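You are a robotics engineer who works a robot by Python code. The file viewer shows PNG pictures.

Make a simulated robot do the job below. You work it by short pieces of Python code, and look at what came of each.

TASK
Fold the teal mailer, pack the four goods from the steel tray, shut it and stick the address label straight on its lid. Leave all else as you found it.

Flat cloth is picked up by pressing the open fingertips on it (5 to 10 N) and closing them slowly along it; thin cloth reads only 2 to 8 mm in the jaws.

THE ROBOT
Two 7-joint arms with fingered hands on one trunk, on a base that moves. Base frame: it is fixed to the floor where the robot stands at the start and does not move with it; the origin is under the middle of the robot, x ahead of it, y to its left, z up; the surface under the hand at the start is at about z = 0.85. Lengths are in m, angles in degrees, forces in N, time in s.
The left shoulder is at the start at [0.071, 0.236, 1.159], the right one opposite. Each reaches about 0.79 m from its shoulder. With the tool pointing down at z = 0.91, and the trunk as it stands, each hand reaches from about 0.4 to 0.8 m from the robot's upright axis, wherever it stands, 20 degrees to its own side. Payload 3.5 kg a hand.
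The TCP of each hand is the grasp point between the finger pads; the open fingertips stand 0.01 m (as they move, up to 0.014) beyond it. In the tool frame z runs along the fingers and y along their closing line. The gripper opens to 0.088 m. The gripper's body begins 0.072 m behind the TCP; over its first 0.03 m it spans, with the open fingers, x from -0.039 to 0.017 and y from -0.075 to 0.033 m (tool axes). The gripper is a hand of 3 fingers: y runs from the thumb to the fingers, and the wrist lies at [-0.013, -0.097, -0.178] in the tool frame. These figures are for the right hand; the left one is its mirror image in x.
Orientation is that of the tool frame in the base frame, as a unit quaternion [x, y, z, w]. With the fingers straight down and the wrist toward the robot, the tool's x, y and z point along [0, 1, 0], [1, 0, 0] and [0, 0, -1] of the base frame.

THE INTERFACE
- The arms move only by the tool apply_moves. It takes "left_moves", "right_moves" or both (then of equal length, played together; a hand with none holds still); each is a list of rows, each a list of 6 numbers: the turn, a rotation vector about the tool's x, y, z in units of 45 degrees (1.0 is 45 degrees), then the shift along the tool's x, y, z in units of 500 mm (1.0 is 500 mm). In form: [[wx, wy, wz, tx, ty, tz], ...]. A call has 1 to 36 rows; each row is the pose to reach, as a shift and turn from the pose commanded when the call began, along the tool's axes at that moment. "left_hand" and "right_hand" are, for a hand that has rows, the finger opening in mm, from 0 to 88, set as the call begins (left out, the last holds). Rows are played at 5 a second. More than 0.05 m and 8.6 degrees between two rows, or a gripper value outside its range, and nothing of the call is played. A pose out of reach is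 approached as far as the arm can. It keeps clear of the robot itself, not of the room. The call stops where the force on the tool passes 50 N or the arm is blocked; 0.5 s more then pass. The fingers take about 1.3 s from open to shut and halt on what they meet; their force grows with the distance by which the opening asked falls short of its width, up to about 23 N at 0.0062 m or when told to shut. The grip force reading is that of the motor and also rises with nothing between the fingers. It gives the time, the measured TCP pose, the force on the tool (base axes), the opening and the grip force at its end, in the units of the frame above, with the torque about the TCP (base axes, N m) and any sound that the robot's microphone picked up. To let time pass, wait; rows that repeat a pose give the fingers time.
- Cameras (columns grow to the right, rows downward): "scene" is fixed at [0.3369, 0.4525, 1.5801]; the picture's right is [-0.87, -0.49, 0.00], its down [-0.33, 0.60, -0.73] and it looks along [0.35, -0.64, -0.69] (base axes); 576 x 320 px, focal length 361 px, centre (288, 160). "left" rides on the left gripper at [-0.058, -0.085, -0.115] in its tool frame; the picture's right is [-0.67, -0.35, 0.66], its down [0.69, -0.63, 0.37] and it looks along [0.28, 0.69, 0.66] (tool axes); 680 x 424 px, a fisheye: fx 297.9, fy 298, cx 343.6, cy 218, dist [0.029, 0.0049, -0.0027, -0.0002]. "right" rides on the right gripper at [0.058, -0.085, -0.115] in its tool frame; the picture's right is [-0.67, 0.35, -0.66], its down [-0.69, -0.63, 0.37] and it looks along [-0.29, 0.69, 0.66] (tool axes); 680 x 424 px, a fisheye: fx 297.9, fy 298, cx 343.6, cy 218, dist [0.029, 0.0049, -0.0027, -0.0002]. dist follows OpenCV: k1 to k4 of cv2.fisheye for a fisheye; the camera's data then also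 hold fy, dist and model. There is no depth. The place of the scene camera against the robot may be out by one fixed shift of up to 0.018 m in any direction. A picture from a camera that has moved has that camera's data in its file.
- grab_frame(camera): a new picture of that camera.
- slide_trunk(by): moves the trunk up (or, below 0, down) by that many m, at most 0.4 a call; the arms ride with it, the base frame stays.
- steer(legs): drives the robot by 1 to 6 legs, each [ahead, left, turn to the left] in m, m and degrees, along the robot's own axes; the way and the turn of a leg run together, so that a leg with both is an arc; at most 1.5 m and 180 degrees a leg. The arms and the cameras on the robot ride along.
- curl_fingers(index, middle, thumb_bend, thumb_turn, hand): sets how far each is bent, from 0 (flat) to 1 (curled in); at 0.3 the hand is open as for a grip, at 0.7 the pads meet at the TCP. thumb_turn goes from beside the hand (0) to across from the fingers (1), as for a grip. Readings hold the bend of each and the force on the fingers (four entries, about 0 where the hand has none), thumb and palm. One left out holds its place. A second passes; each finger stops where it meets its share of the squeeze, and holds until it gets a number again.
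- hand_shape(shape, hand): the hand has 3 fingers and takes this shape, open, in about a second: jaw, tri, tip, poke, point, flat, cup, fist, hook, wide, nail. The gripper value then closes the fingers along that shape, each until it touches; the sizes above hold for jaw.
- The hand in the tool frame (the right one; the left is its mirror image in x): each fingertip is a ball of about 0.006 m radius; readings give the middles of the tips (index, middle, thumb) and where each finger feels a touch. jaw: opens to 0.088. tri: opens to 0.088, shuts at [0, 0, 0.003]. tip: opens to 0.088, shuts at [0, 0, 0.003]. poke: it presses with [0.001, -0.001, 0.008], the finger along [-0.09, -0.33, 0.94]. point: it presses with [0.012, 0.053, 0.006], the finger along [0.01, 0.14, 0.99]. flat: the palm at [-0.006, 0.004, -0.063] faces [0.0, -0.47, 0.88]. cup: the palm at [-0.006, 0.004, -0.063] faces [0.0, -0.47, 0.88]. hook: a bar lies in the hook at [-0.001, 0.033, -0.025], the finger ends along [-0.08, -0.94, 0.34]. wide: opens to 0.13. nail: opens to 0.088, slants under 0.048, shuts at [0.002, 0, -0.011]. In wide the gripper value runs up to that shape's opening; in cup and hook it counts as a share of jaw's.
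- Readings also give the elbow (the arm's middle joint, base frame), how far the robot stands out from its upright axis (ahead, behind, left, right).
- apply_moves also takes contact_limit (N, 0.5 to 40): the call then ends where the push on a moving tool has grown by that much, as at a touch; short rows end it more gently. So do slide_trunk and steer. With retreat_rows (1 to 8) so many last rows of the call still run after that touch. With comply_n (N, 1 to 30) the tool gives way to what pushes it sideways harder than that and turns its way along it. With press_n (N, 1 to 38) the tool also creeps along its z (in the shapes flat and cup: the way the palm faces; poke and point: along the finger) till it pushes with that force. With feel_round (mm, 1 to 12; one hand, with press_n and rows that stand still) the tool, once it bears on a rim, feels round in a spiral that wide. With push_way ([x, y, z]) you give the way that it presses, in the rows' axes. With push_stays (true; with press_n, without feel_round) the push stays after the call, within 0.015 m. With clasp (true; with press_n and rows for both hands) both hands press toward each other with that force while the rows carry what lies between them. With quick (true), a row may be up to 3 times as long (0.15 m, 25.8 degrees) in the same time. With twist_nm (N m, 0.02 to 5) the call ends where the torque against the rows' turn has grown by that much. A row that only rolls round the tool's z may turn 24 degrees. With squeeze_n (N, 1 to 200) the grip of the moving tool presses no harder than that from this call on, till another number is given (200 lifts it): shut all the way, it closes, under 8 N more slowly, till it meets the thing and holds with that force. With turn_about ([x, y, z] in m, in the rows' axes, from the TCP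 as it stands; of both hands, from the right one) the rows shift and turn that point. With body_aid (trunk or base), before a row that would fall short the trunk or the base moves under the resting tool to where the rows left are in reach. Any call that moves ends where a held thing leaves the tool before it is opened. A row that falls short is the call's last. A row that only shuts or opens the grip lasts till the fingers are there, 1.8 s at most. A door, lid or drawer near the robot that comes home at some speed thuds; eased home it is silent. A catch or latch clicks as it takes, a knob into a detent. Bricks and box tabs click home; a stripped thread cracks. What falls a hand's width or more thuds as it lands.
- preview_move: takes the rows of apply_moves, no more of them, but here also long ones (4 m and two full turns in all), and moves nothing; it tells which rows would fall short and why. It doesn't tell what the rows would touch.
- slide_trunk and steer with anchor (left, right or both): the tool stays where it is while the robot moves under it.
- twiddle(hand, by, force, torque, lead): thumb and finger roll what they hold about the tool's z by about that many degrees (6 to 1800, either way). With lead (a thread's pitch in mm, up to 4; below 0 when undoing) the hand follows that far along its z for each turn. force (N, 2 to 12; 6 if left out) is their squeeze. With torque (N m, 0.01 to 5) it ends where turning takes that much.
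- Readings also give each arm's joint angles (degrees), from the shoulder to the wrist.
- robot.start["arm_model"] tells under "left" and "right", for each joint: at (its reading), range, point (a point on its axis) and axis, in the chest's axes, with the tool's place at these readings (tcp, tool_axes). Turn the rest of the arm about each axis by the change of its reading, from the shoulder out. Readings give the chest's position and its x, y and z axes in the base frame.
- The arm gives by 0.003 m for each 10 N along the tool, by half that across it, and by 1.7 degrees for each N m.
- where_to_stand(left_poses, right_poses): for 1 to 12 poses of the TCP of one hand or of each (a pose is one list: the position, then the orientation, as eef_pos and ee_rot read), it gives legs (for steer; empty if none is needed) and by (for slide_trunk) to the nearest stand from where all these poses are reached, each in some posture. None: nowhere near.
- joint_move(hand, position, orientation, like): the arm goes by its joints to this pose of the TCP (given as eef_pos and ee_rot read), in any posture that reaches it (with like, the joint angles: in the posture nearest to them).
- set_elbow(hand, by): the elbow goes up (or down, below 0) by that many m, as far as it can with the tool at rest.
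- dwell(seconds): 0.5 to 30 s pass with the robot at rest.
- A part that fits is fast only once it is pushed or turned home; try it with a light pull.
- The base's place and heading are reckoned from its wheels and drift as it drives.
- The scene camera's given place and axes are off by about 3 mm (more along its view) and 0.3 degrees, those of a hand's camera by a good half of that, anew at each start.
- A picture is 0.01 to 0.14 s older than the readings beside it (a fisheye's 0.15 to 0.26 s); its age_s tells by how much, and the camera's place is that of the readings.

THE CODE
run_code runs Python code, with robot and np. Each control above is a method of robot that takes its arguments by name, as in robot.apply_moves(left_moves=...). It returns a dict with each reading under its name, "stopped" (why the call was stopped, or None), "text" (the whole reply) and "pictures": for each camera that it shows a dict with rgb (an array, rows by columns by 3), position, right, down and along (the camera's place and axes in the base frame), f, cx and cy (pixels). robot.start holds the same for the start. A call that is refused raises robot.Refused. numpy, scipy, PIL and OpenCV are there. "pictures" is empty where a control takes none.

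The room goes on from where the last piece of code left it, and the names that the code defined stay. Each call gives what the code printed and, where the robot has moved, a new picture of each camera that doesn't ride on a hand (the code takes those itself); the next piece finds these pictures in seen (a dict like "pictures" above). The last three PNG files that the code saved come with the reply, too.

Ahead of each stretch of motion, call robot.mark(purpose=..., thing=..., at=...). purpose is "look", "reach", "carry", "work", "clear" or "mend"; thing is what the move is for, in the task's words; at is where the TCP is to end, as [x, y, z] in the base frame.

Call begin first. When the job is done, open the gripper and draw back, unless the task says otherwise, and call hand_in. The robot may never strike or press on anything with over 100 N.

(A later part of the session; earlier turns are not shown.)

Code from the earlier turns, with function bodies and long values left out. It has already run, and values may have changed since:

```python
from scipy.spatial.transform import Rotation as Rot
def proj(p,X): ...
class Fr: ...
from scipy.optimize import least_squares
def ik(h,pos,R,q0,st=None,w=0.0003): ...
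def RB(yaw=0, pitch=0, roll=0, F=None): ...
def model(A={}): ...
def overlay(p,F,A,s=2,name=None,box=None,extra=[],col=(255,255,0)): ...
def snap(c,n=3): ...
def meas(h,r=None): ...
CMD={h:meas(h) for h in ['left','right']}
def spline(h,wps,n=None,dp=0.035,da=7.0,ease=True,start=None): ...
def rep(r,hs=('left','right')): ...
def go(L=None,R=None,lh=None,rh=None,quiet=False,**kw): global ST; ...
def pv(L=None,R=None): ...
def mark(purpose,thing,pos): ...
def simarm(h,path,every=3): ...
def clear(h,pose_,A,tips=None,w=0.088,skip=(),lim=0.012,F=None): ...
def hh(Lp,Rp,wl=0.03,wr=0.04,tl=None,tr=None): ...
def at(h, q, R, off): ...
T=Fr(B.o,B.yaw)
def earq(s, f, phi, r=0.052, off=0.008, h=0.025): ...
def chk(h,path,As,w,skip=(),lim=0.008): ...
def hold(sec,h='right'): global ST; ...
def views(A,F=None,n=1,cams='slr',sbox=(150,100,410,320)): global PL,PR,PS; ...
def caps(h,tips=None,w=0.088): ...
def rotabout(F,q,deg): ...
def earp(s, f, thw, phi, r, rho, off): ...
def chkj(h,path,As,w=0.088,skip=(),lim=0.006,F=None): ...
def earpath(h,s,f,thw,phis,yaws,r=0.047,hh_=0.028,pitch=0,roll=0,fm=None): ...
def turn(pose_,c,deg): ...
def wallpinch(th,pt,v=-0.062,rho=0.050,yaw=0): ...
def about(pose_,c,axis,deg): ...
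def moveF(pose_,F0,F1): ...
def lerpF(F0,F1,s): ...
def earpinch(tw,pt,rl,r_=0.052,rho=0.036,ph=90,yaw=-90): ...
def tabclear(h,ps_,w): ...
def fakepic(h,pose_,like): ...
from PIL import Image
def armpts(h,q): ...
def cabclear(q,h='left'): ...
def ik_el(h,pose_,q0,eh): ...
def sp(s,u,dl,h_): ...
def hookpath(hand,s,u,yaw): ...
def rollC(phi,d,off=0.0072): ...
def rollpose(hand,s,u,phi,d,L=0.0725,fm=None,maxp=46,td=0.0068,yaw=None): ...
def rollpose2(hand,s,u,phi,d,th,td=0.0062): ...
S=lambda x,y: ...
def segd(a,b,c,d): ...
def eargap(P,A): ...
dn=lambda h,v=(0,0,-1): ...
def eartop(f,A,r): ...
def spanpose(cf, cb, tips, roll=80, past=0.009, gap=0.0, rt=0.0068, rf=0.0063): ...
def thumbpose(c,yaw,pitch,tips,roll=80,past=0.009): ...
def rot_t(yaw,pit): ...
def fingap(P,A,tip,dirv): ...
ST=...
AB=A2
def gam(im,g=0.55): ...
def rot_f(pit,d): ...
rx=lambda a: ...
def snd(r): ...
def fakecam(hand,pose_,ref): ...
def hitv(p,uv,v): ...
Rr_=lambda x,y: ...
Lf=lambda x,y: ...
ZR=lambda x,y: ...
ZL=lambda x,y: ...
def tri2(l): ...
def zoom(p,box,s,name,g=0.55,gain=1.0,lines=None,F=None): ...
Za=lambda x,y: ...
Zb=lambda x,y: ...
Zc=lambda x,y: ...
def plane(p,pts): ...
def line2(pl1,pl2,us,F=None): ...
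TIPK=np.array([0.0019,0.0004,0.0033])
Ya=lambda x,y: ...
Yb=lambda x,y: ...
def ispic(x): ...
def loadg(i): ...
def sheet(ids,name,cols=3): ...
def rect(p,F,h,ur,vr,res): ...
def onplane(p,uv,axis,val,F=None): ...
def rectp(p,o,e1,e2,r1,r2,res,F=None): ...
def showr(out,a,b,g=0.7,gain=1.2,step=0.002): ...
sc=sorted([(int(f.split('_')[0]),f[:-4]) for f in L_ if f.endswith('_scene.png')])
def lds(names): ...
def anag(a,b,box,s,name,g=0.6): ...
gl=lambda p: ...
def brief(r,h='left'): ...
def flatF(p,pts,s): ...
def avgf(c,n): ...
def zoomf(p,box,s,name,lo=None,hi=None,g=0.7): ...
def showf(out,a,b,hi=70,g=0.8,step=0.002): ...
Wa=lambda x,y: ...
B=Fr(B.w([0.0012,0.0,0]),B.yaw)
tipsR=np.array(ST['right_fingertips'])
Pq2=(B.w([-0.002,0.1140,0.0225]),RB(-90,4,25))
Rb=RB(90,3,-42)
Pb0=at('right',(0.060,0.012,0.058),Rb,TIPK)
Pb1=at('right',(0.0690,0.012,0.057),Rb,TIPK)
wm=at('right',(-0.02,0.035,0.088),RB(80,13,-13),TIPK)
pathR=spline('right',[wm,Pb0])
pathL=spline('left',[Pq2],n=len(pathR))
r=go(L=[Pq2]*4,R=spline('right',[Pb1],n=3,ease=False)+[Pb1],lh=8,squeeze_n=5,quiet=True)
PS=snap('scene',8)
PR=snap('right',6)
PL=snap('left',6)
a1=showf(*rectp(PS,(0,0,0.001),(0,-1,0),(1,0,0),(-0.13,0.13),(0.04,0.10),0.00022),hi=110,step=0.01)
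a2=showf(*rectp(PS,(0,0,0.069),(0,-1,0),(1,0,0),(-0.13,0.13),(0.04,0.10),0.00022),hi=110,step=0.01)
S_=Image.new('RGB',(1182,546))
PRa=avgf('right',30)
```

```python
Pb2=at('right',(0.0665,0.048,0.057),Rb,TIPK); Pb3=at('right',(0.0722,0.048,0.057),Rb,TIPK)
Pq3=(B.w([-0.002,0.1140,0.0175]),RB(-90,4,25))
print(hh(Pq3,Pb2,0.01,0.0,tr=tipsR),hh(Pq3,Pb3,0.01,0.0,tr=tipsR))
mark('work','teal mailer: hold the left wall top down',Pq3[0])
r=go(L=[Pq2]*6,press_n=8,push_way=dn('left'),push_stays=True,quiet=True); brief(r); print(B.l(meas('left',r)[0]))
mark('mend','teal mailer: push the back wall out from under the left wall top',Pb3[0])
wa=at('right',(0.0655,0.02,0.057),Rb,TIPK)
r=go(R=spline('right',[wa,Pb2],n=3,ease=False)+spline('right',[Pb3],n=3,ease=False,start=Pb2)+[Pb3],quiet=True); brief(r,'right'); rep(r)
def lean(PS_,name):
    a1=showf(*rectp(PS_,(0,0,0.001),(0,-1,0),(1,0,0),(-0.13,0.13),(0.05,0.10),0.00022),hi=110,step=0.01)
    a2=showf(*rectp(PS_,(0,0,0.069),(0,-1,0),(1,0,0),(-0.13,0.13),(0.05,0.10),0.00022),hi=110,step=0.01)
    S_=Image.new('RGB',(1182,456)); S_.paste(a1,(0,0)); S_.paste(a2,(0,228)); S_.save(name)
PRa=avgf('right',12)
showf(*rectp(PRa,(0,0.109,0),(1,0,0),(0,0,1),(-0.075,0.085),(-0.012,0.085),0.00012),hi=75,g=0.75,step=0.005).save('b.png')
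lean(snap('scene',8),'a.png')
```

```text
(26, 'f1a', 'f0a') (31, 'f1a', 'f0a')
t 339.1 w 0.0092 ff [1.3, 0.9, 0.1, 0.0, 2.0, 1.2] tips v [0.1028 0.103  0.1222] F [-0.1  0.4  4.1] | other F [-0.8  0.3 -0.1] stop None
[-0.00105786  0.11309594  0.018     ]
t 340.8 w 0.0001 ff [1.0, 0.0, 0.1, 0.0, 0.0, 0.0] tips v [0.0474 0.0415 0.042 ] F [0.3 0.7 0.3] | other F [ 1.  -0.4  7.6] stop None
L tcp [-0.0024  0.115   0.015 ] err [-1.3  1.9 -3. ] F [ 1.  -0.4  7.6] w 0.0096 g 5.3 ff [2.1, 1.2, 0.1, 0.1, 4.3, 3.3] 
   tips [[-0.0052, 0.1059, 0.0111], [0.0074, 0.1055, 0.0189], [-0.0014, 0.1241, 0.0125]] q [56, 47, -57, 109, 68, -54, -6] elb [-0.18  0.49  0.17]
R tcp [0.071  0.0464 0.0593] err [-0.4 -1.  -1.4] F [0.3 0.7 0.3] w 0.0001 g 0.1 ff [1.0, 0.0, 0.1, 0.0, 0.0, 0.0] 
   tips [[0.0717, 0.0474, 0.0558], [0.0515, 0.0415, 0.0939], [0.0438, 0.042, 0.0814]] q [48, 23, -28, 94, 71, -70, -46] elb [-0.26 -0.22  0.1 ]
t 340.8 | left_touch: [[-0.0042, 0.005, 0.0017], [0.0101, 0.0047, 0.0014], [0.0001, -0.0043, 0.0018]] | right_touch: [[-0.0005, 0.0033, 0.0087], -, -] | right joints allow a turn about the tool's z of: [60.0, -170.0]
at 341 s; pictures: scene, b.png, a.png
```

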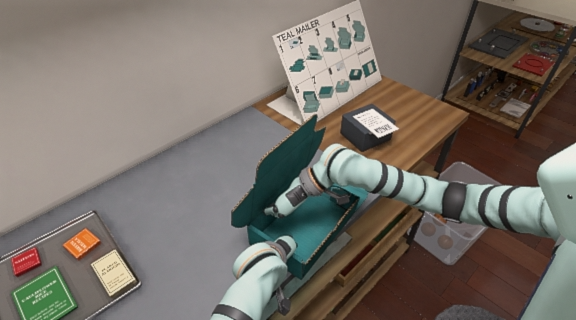

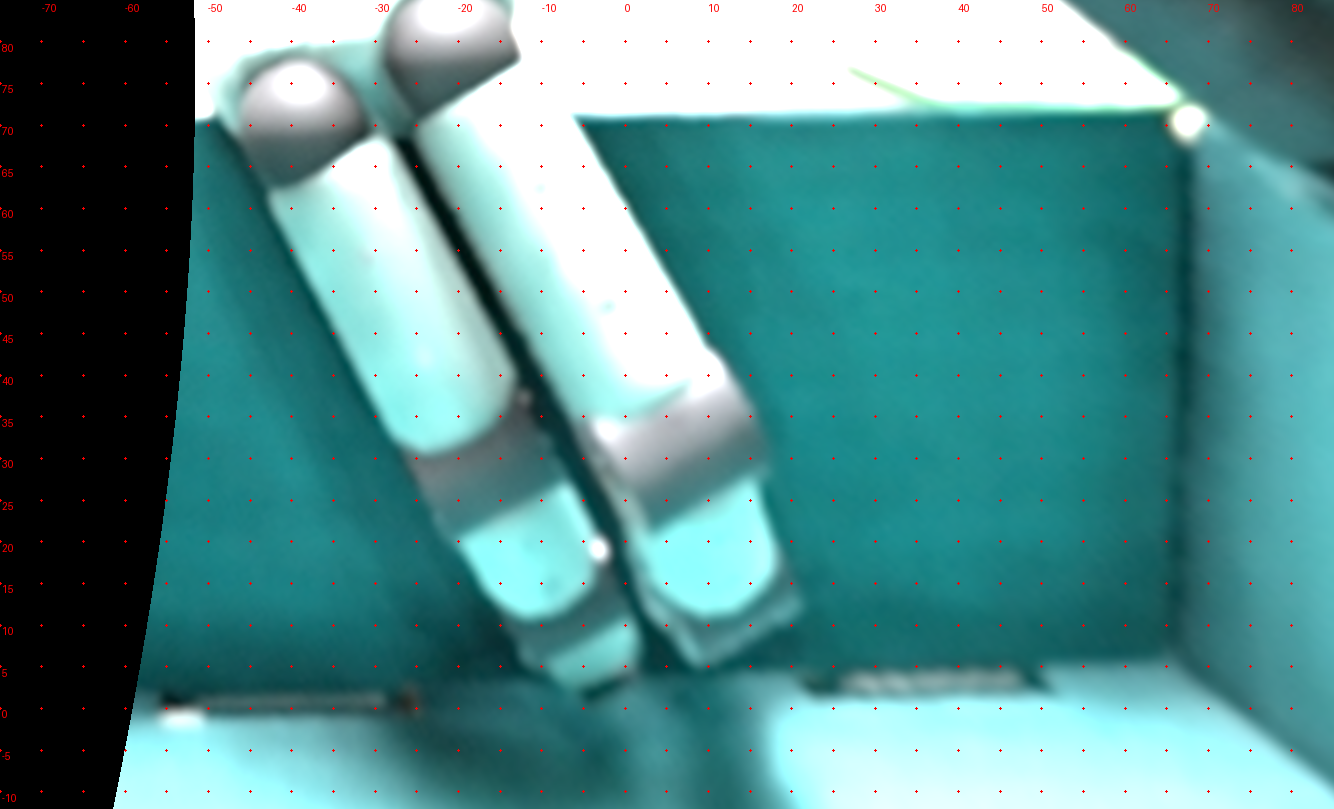

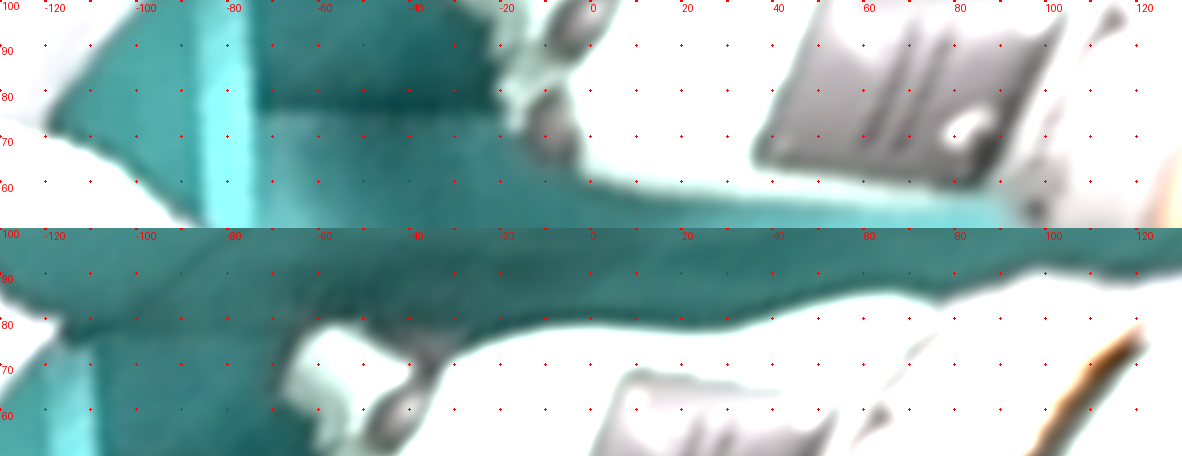

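```python
mark('work','teal mailer: press left inner wall down',meas('left')[0])
r=go(L=[CMD['left']]*7,press_n=32,push_way=dn('left'),push_stays=True,quiet=True); brief(r); rep(r)
PRa=avgf('right',12)
showf(*rectp(PRa,(0,0.109,0),(1,0,0),(0,0,1),(-0.075,0.085),(-0.012,0.085),0.00012),hi=75,g=0.75,step=0.005).save('b.png')
PL=snap('left',5); zoom(PL,(190,40,490,380),3.2,'c.png',0.7,1.3)
```

```text
t 342.4 w 0.0096 ff [9.9, 0.5, 0.1, 0.0, 6.2, 18.1] tips v [0.1045 0.1045 0.1221] F [ 2.   0.4 31.4] | other F [-0.8 -0.3  0.9] stop None
SOUND ['heard: click, click']
EXTRA ['heard: click, click']
L tcp [-0.0027  0.1125  0.0111] err [0. 0. 0.] F [ 2.   0.4 31.4] w 0.0096 g 5.3 ff [9.9, 0.5, 0.1, 0.0, 6.2, 18.1] 
   tips [[-0.0049, 0.1045, 0.0085], [0.0066, 0.1045, 0.0141], [-0.0009, 0.1221, 0.0088]] q [56, 46, -57, 108, 69, -53, -7] elb [-0.18  0.49  0.17]
R tcp [0.0692 0.0466 0.0603] err [-2.2 -0.8 -0.4] F [-0.8 -0.3  0.9] w 0.0001 g 0.0 ff [0.1, 0.0, 0.0, 0.0, 0.0, 0.1] 
   tips [[0.0696, 0.0461, 0.0571], [0.0497, 0.0418, 0.0949], [0.042, 0.0423, 0.0824]] q [48, 23, -28, 94, 71, -70, -46] elb [-0.26 -0.21  0.1 ]
t 342.4 | left_touch: [[-0.0058, 0.007, 0.0069], [0.0102, 0.0039, 0.0024], [0.001, -0.0055, 0.0025]] | left joints allow a turn about the tool's z of: [120.0, -100.0] | heard: click, click
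at 342 s; pictures: scene, b.png, c.png
```

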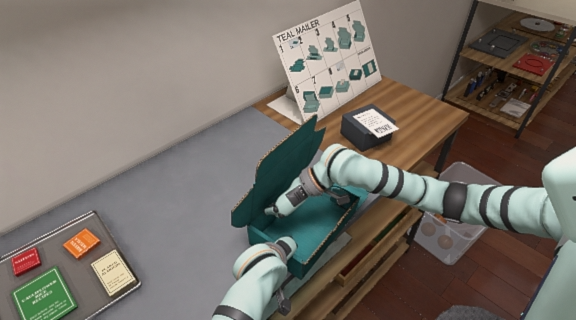

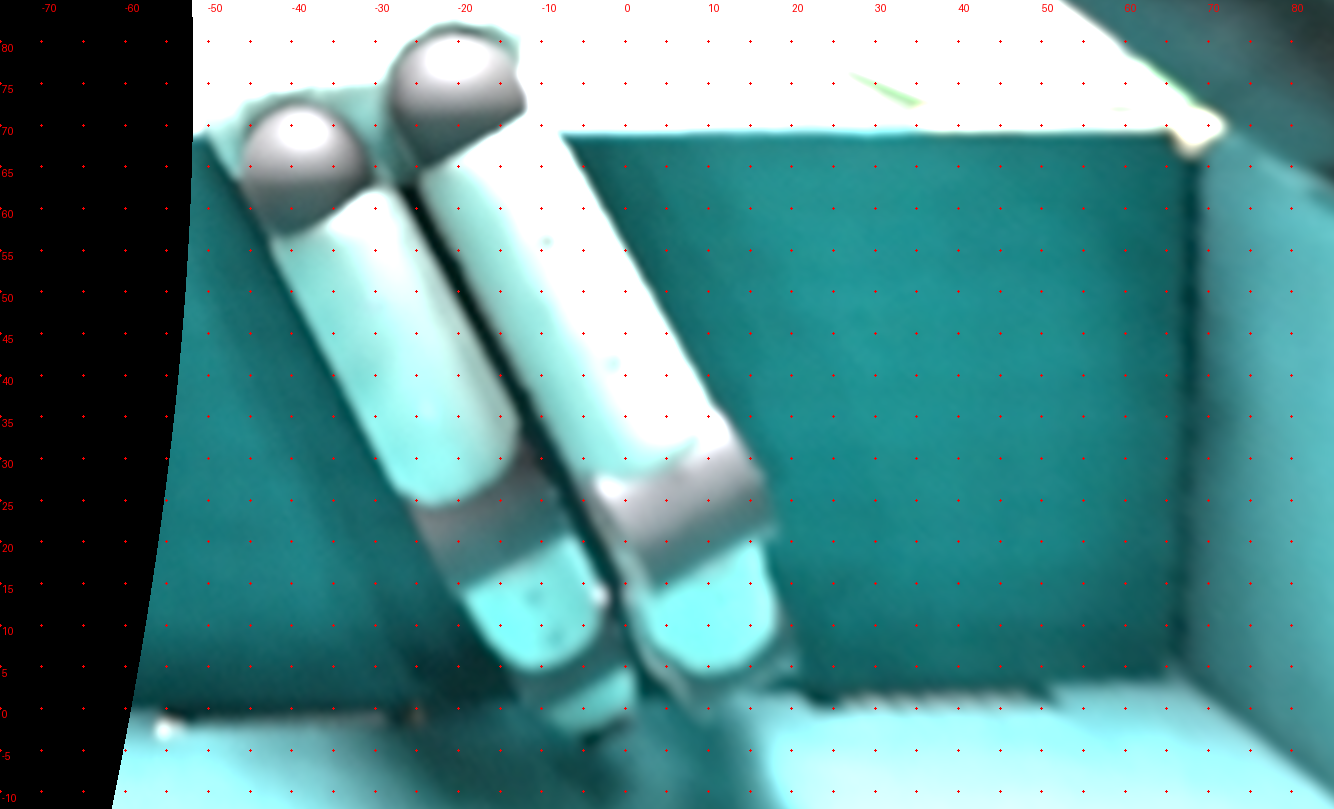

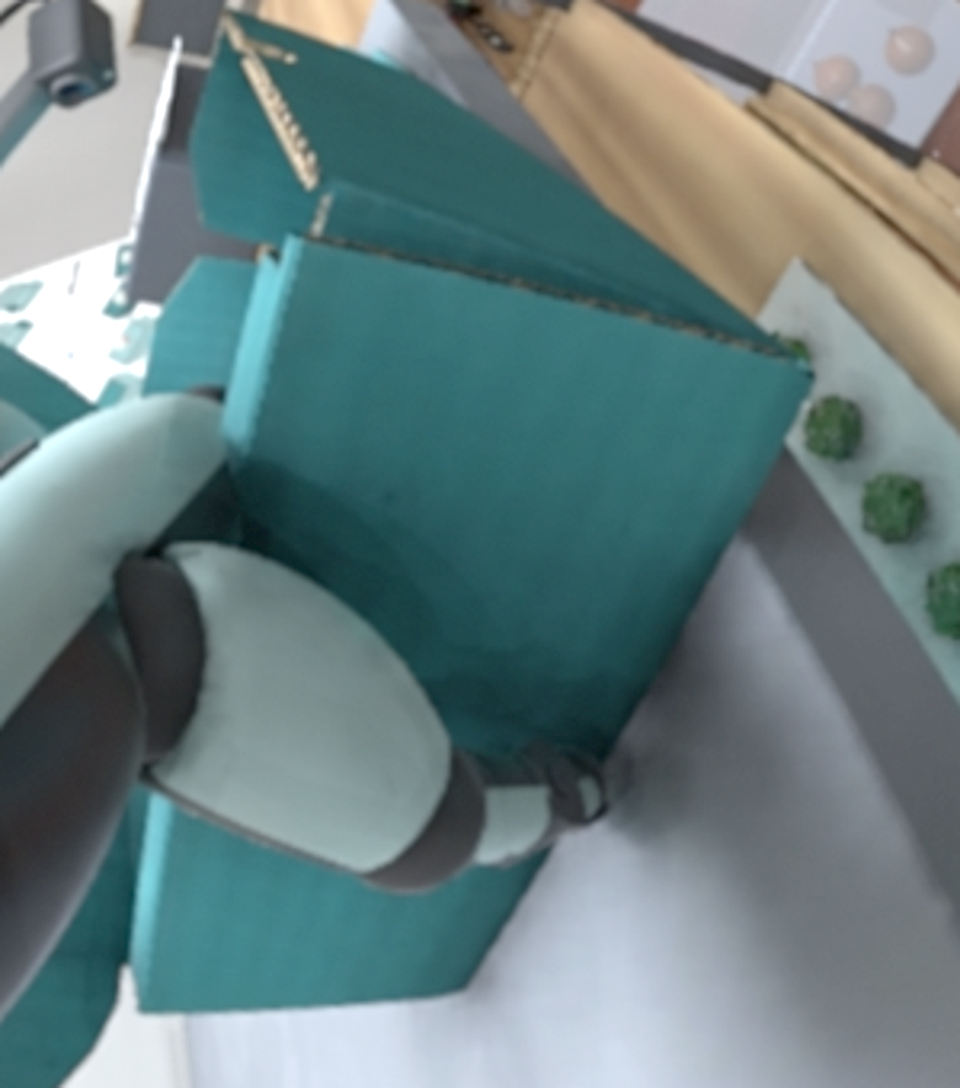

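```python
sheet([105,107,109,111],'a.png',2)
sc_=[n for k,n in sc if 463<=k<=496]; print(sc_)
S_=Image.new('RGB',(1152,960))
for k,n in enumerate(sc_[::max(1,len(sc_)//6)][:6]): S_.paste(Image.open('pics/'+n+'.png').convert('RGB'),((k%2)*576,(k//2)*320))
S_.save('b.png')
```

```text
['465_scene', '468_scene', '473_scene', '476_scene', '478_scene', '480_scene', '482_scene', '485_scene', '488_scene', '490_scene', '493_scene', '495_scene']
at 342 s; pictures: a.png, b.png
```

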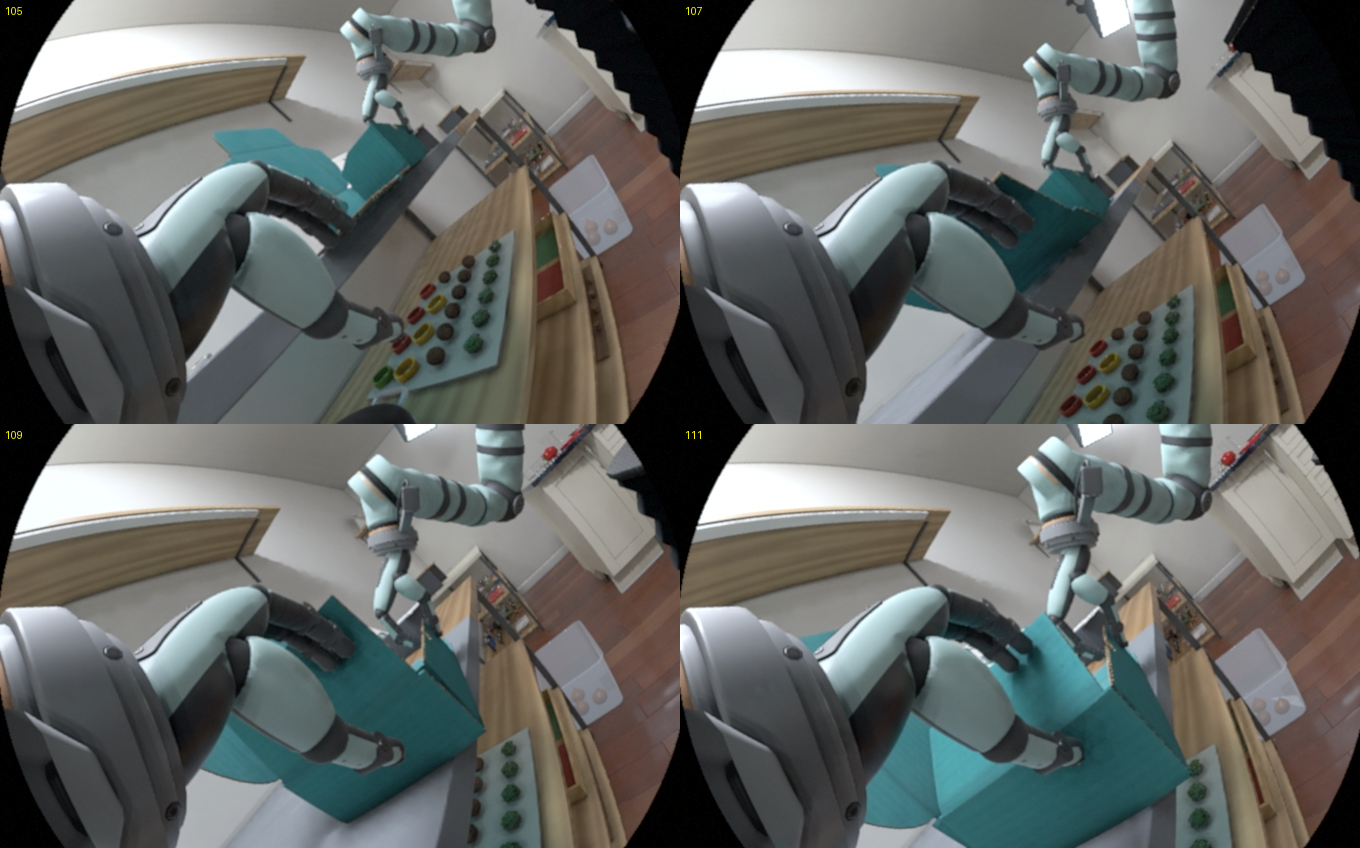

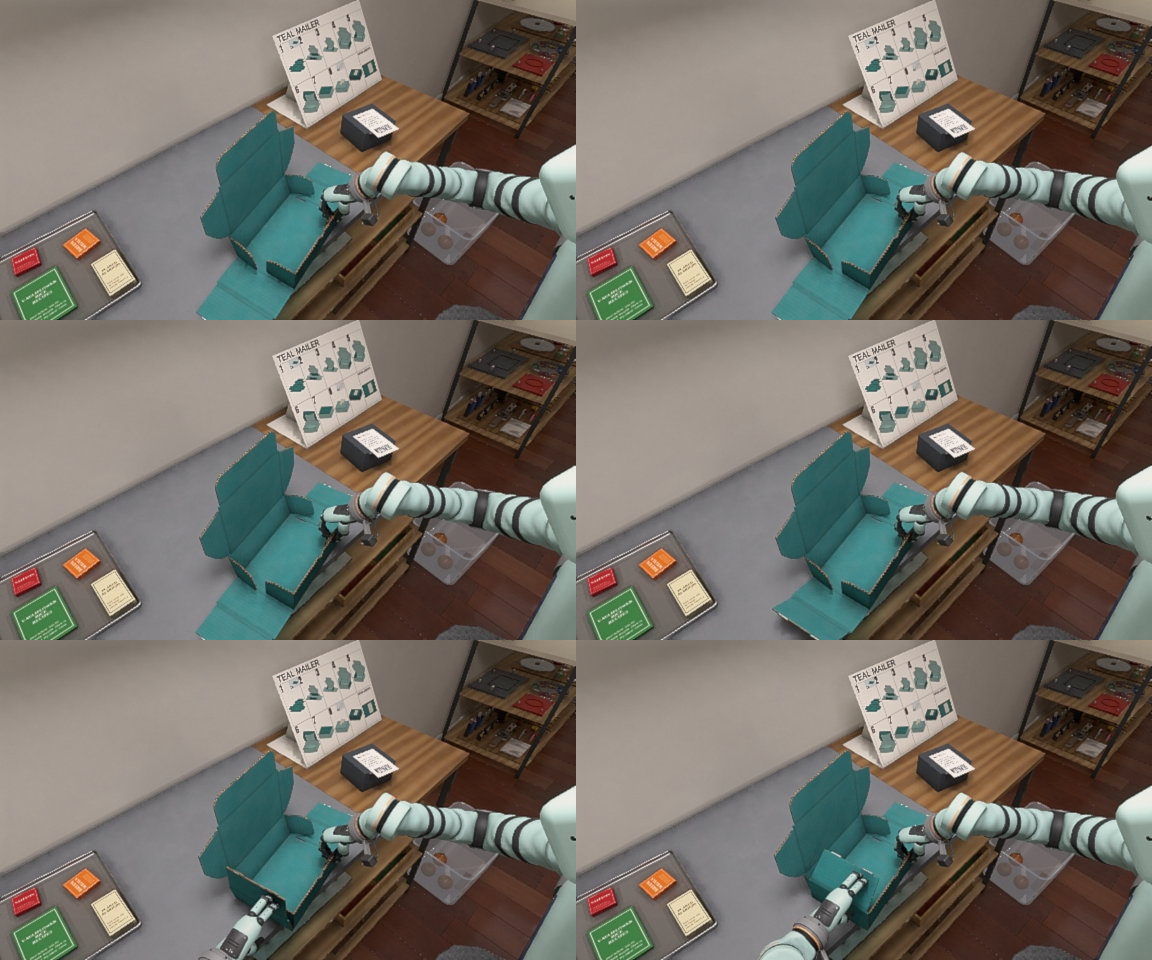

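```python
AB.update(cL=90,iL=180,front=83,back=88,lid=13)
PS=snap('scene',8); PR=snap('right',4); PL=snap('left',4)
zoom(PS,(190,100,390,300),6,'a.png',0.7,1.1)
overlay(PR,B,AB,2,'b.png'); overlay(PL,B,AB,2,'c.png')
```

```text
at 342 s; pictures: a.png, b.png, c.png
```

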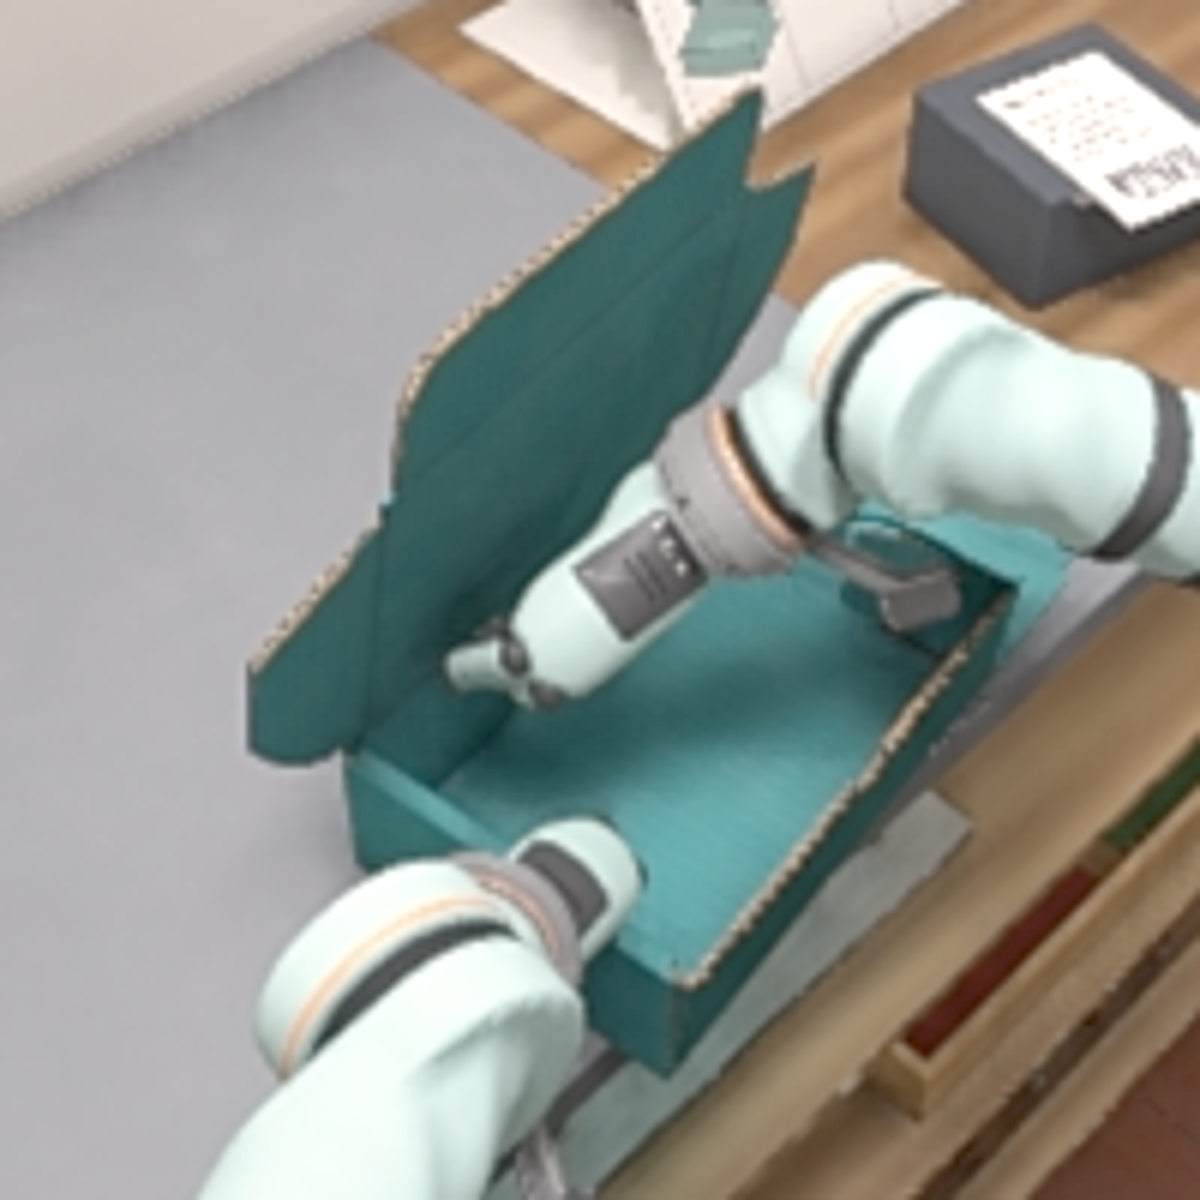

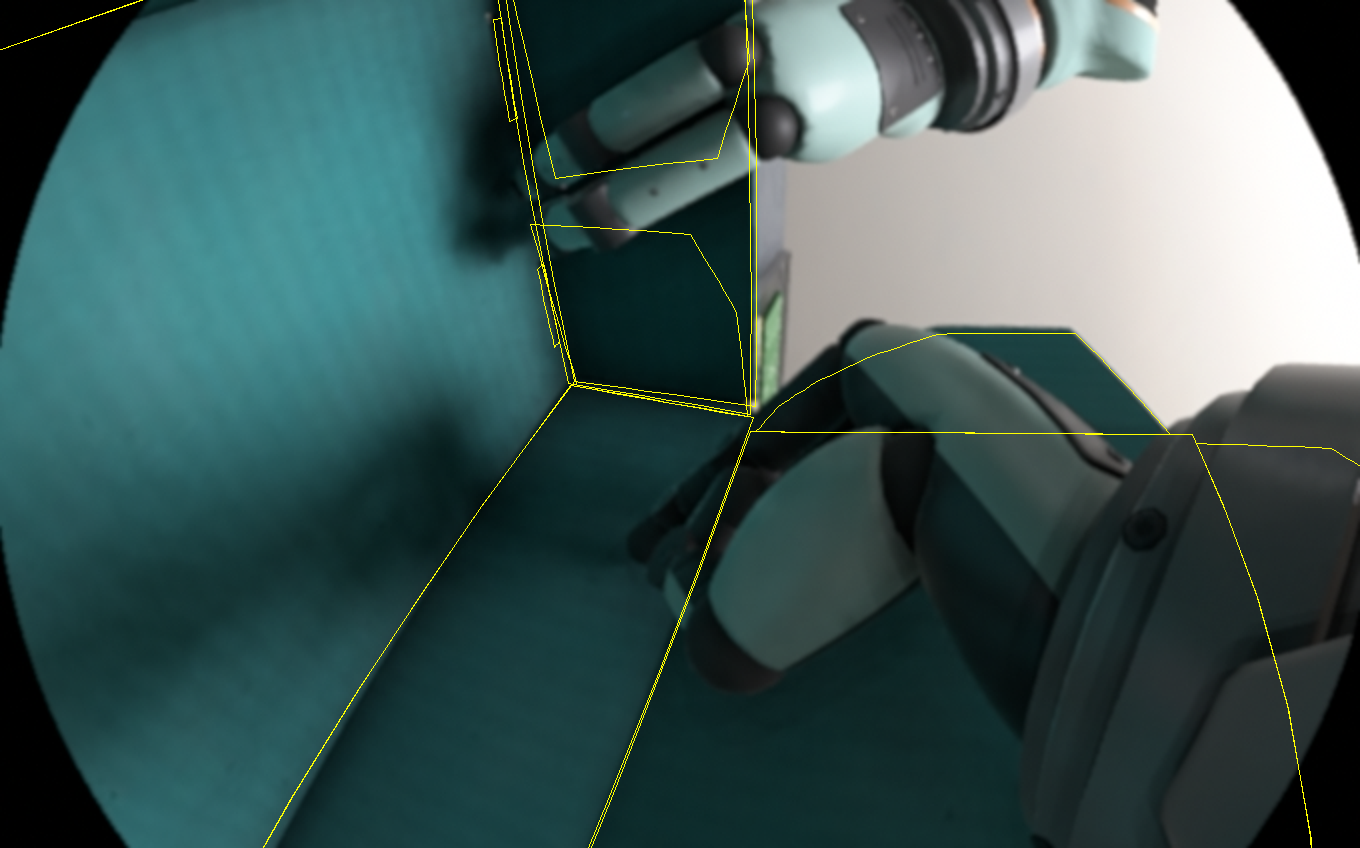

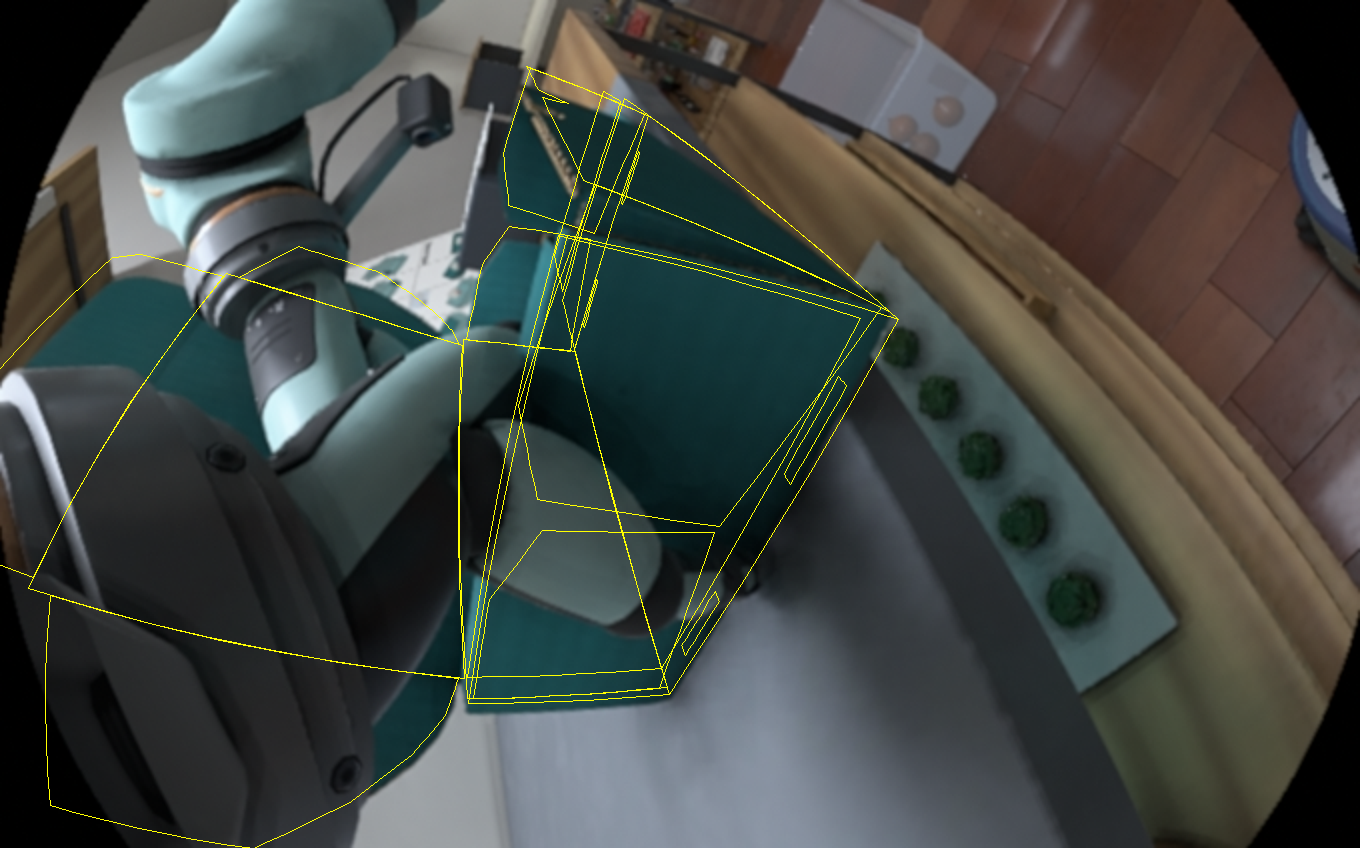

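```python
import copy
print([k for k in vars(B)], [k for k in vars(type(B)) if not k.startswith('__')])
def tiltF(F,deg):
    # roll about the box's left bottom edge; + lifts the right side
    G=copy.copy(F); c=F.w([0,0.1165,-0.002]); Q=Rot.from_rotvec(-np.radians(deg)*F.R[:,0]).as_matrix()
    G.o=c+Q@(F.o-c); G.R=Q@F.R; return G
print(B.l(tiltF(B,10).w([0,-0.26,0])), tiltF(B,10).l(tiltF(B,10).w([0.01,-0.26,0.02])))
def fit2(obs,A,free,F=None,tilt=0.0,fit_tilt=True):
    F=F or B
    def mk(x):
        A2=dict(A); A2.update({k:v for k,v in zip(free,x)})
        F2=Fr(F.w([x[-4]/1000,x[-3]/1000,0]),F.yaw+x[-2]); return A2,F2,(x[-1] if fit_tilt else tilt)
    def f(x):
        A2,F2,tl=mk(x); G=tiltF(F2,tl); M=model(A2)
        return np.r_[np.concatenate([(proj(p,G.w(M[k][i]))-[u-0.5,v-0.5])*np.linalg.norm(G.w(M[k][i])-p['position'])/p['f']*1000 for p,k,i,u,v in obs]),0 if fit_tilt else x[-1]]
    s=least_squares(f,np.array([A.get(k,0) for k in free]+[0,0,0,tilt if fit_tilt else 0],float),loss='soft_l1',f_scale=2)
    print({k:round(float(v),1) for k,v in zip(free+['du','dv','dyaw','tilt'],s.x)},'res',np.abs(s.fun).round(0)); return mk(s.x)
H2=lambda x,y:(x/2,y/2)
obs=[(PS,'base',3,*S(668,1078)),(PS,'base',2,*S(357,866)),(PS,'sL',2,*S(343,765)),(PS,'front',5,*S(682,983)),(PS,'front',1,*S(1016,585)),(PS,'flR',5,*S(816,160)),(PS,'flL',5,*S(247,672)),(PS,'lid',1,*S(750,192)),
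 (PL,'base',3,190+812/3.2,40+372/3.2),(PL,'base',2,190+468/3.2,40+990/3.2),(PL,'sL',2,190+140/3.2,40+1012/3.2),(PL,'sL',1,190+295/3.2,40+238/3.2),(PL,'front',5,190+315/3.2,40+185/3.2),(PL,'front',1,190+230/3.2,40+18/3.2),
 (PL,'beR',2,190+197/3.2,40+258/3.2),(PR,'base',2,*H2(570,385))]
A2,F2,TL=fit2(obs[:-1],AB,['front','back','lid','beR'],tilt=2)
print(T.l(F2.o),F2.yaw-T.yaw)
overlay(PS,tiltF(F2,TL),A2,4,'a.png',box=(150,100,410,320))
```

```text
['o', 'yaw', 'R'] ['w', 'l']
[ 4.58468831e-18 -2.53932823e-01  6.53481544e-02] [ 0.01 -0.26  0.02]
{'front': 85.9, 'back': 85.9, 'lid': 14.2, 'beR': 71.5, 'du': 3.5, 'dv': 1.5, 'dyaw': 1.8, 'tilt': -0.2} res [1. 1. 1. 1. 1. 1. 2. 1. 1. 1. 1. 1. 1. 1. 1. 1. 2. 1. 0. 2. 1. 0. 0. 1.
 0. 0. 1. 2. 0. 1. 0.]
[-0.12593358 -0.04561716  0.        ] 8.186627742292117
at 342 s; pictures: a.png
```

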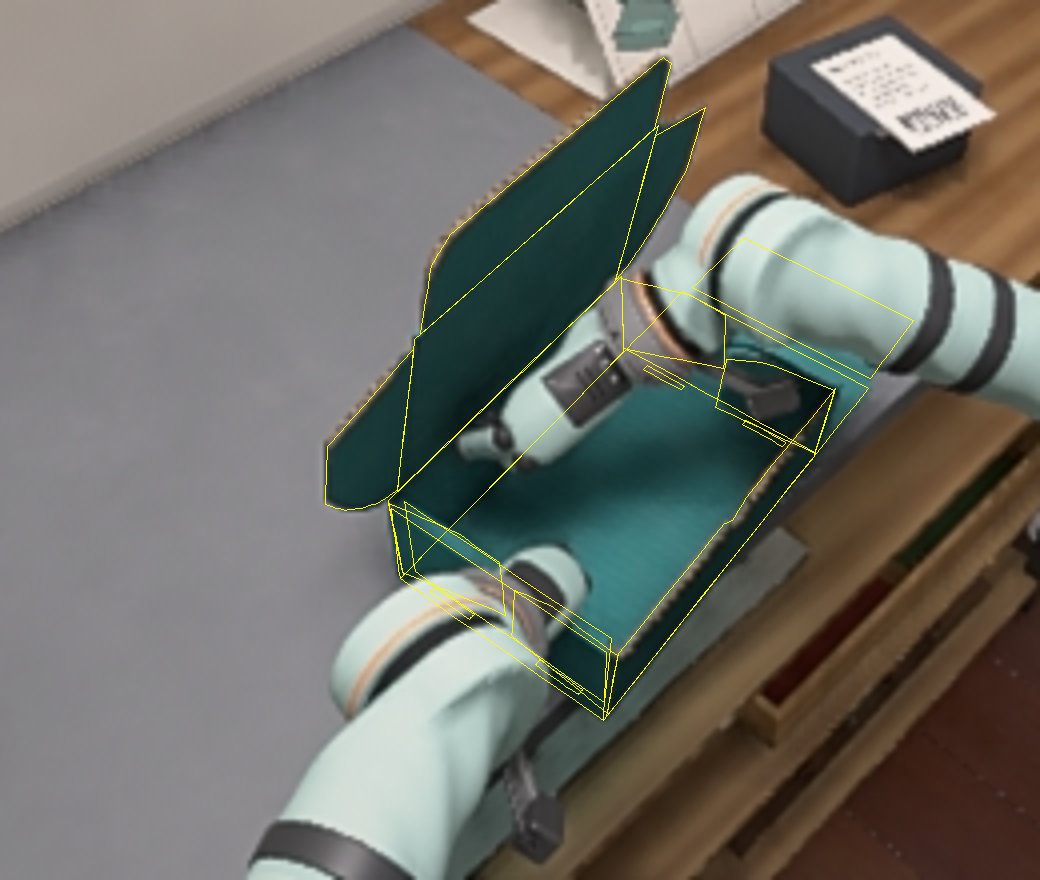

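```python
B=F2; AB=dict(A2); CMD['right']=Pb3
Re=RB(90,22,-32)
def earpt(phi,r=0.052,h_=0.042,off=0.0085):
    thw=AB['back']; z0=earp(-1,1,thw,phi,r,0,off)[2]; return earp(-1,1,thw,phi,r,(h_-z0)/np.sin(np.radians(thw)),off)
e0=earpt(58)
over=[at('right',(0.046,0.03,0.068),RB(90,7,-40),TIPK),at('right',(0.026,-0.075,0.092),RB(90,18,-33),TIPK),at('right',(e0[0]-0.004,e0[1]+0.008,0.086),Re,TIPK),at('right',e0+[0,0,0.012],Re,TIPK)]
p1=spline('right',over)
phis=[64,80,98,116,133,148,158]
p2=[at('right',earpt(ph),RB(90,22,-32-6*k/6),TIPK) for k,ph in enumerate(phis)]
for i,x in enumerate(p1):
    c=clear('right',x,AB,tips=tipsR,w=0.0,lim=0.006)
    print(i,B.l(x[0]+x[1]@TIPK).round(3),c)
for ph,x in zip(phis,p2): print(ph,B.l(x[0]+x[1]@TIPK).round(3),clear('right',x,dict(AB,beR=max(ph,71.5)),tips=tipsR,w=0.0,lim=0.005))
simarm('right',p1+p2,every=4); pv(R=p1+p2);
```

```text
0 [0.052 0.036 0.065] {}
1 [0.041 0.02  0.072] {}
2 [ 0.034 -0.005  0.081] {}
3 [ 0.028 -0.037  0.088] {}
4 [ 0.026 -0.07   0.092] {}
5 [ 0.028 -0.103  0.091] {}
6 [ 0.032 -0.133  0.088] {}
7 [ 0.035 -0.144  0.078] {}
8 [ 0.037 -0.147  0.054] {'beR/f0b': -1, 'beR/f0tip': 1}
64 [ 0.034 -0.143  0.042] {'beR/f0a': 2, 'beR/f0b': -8, 'beR/f0tip': -4}
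80 [ 0.027 -0.13   0.042] {'beR/f0b': -4, 'beR/f0tip': -5}
98 [ 0.024 -0.114  0.042] {'beR/f0a': 4, 'beR/f0b': -5, 'beR/f0tip': -6}
116 [ 0.026 -0.097  0.042] {'beR/f0b': -8, 'beR/f0tip': -6}
133 [ 0.033 -0.083  0.042] {'beR/f0b': -5, 'beR/f0tip': -3}
148 [ 0.042 -0.073  0.042] {'beR/f0b': -1, 'beR/f0tip': 1}
158 [ 0.05  -0.067  0.042] {'beR/f0b': 1, 'beR/f0tip': 2}
0 [ 46.  25. -27.  96.  76. -70. -46.] 0.0 0.0 elbow [-0.28 -0.22  0.1 ] wrist [-0.06 -0.07  0.2 ]
4 [ 40.  37. -14.  95. 108. -77. -55.] 0.0 0.0 elbow [-0.32 -0.28  0.11] wrist [-0.06 -0.21  0.21]
8 [ 39.  38.  -7.  78. 122. -84. -70.] 0.0 0.0 elbow [-0.33 -0.29  0.11] wrist [-0.05 -0.3   0.17]
12 [ 34.  33.  -8.  88. 112. -77. -69.] 0.0 0.0 elbow [-0.34 -0.27  0.08] wrist [-0.07 -0.25  0.15]
15 [ 36.  28. -10.  86. 106. -72. -71.] 0.0 0.0 elbow [-0.33 -0.25  0.08] wrist [-0.05 -0.21  0.15]
preview: every row is in reach
right fingertips at the last pose, as now bent (base frame): [[0.597, -0.094, 0.894], [0.577, -0.107, 0.929], [0.57, -0.102, 0.919]]
at 342 s; pictures: scene
```

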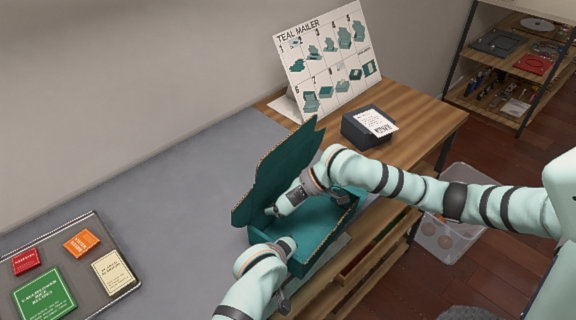

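```python
PSa=snap('scene',16)
zoom(PSa,(330,92,410,160),14,'a.png',0.8,1.0)
pL0=loadg(3); pR0=loadg(4)
zoom(pR0,(280,180,460,330),6,'b.png',0.7,1.0)
sheet([6,25,31,40],'c.png',2)
```

```text
at 342 s; pictures: a.png, b.png, c.png
```

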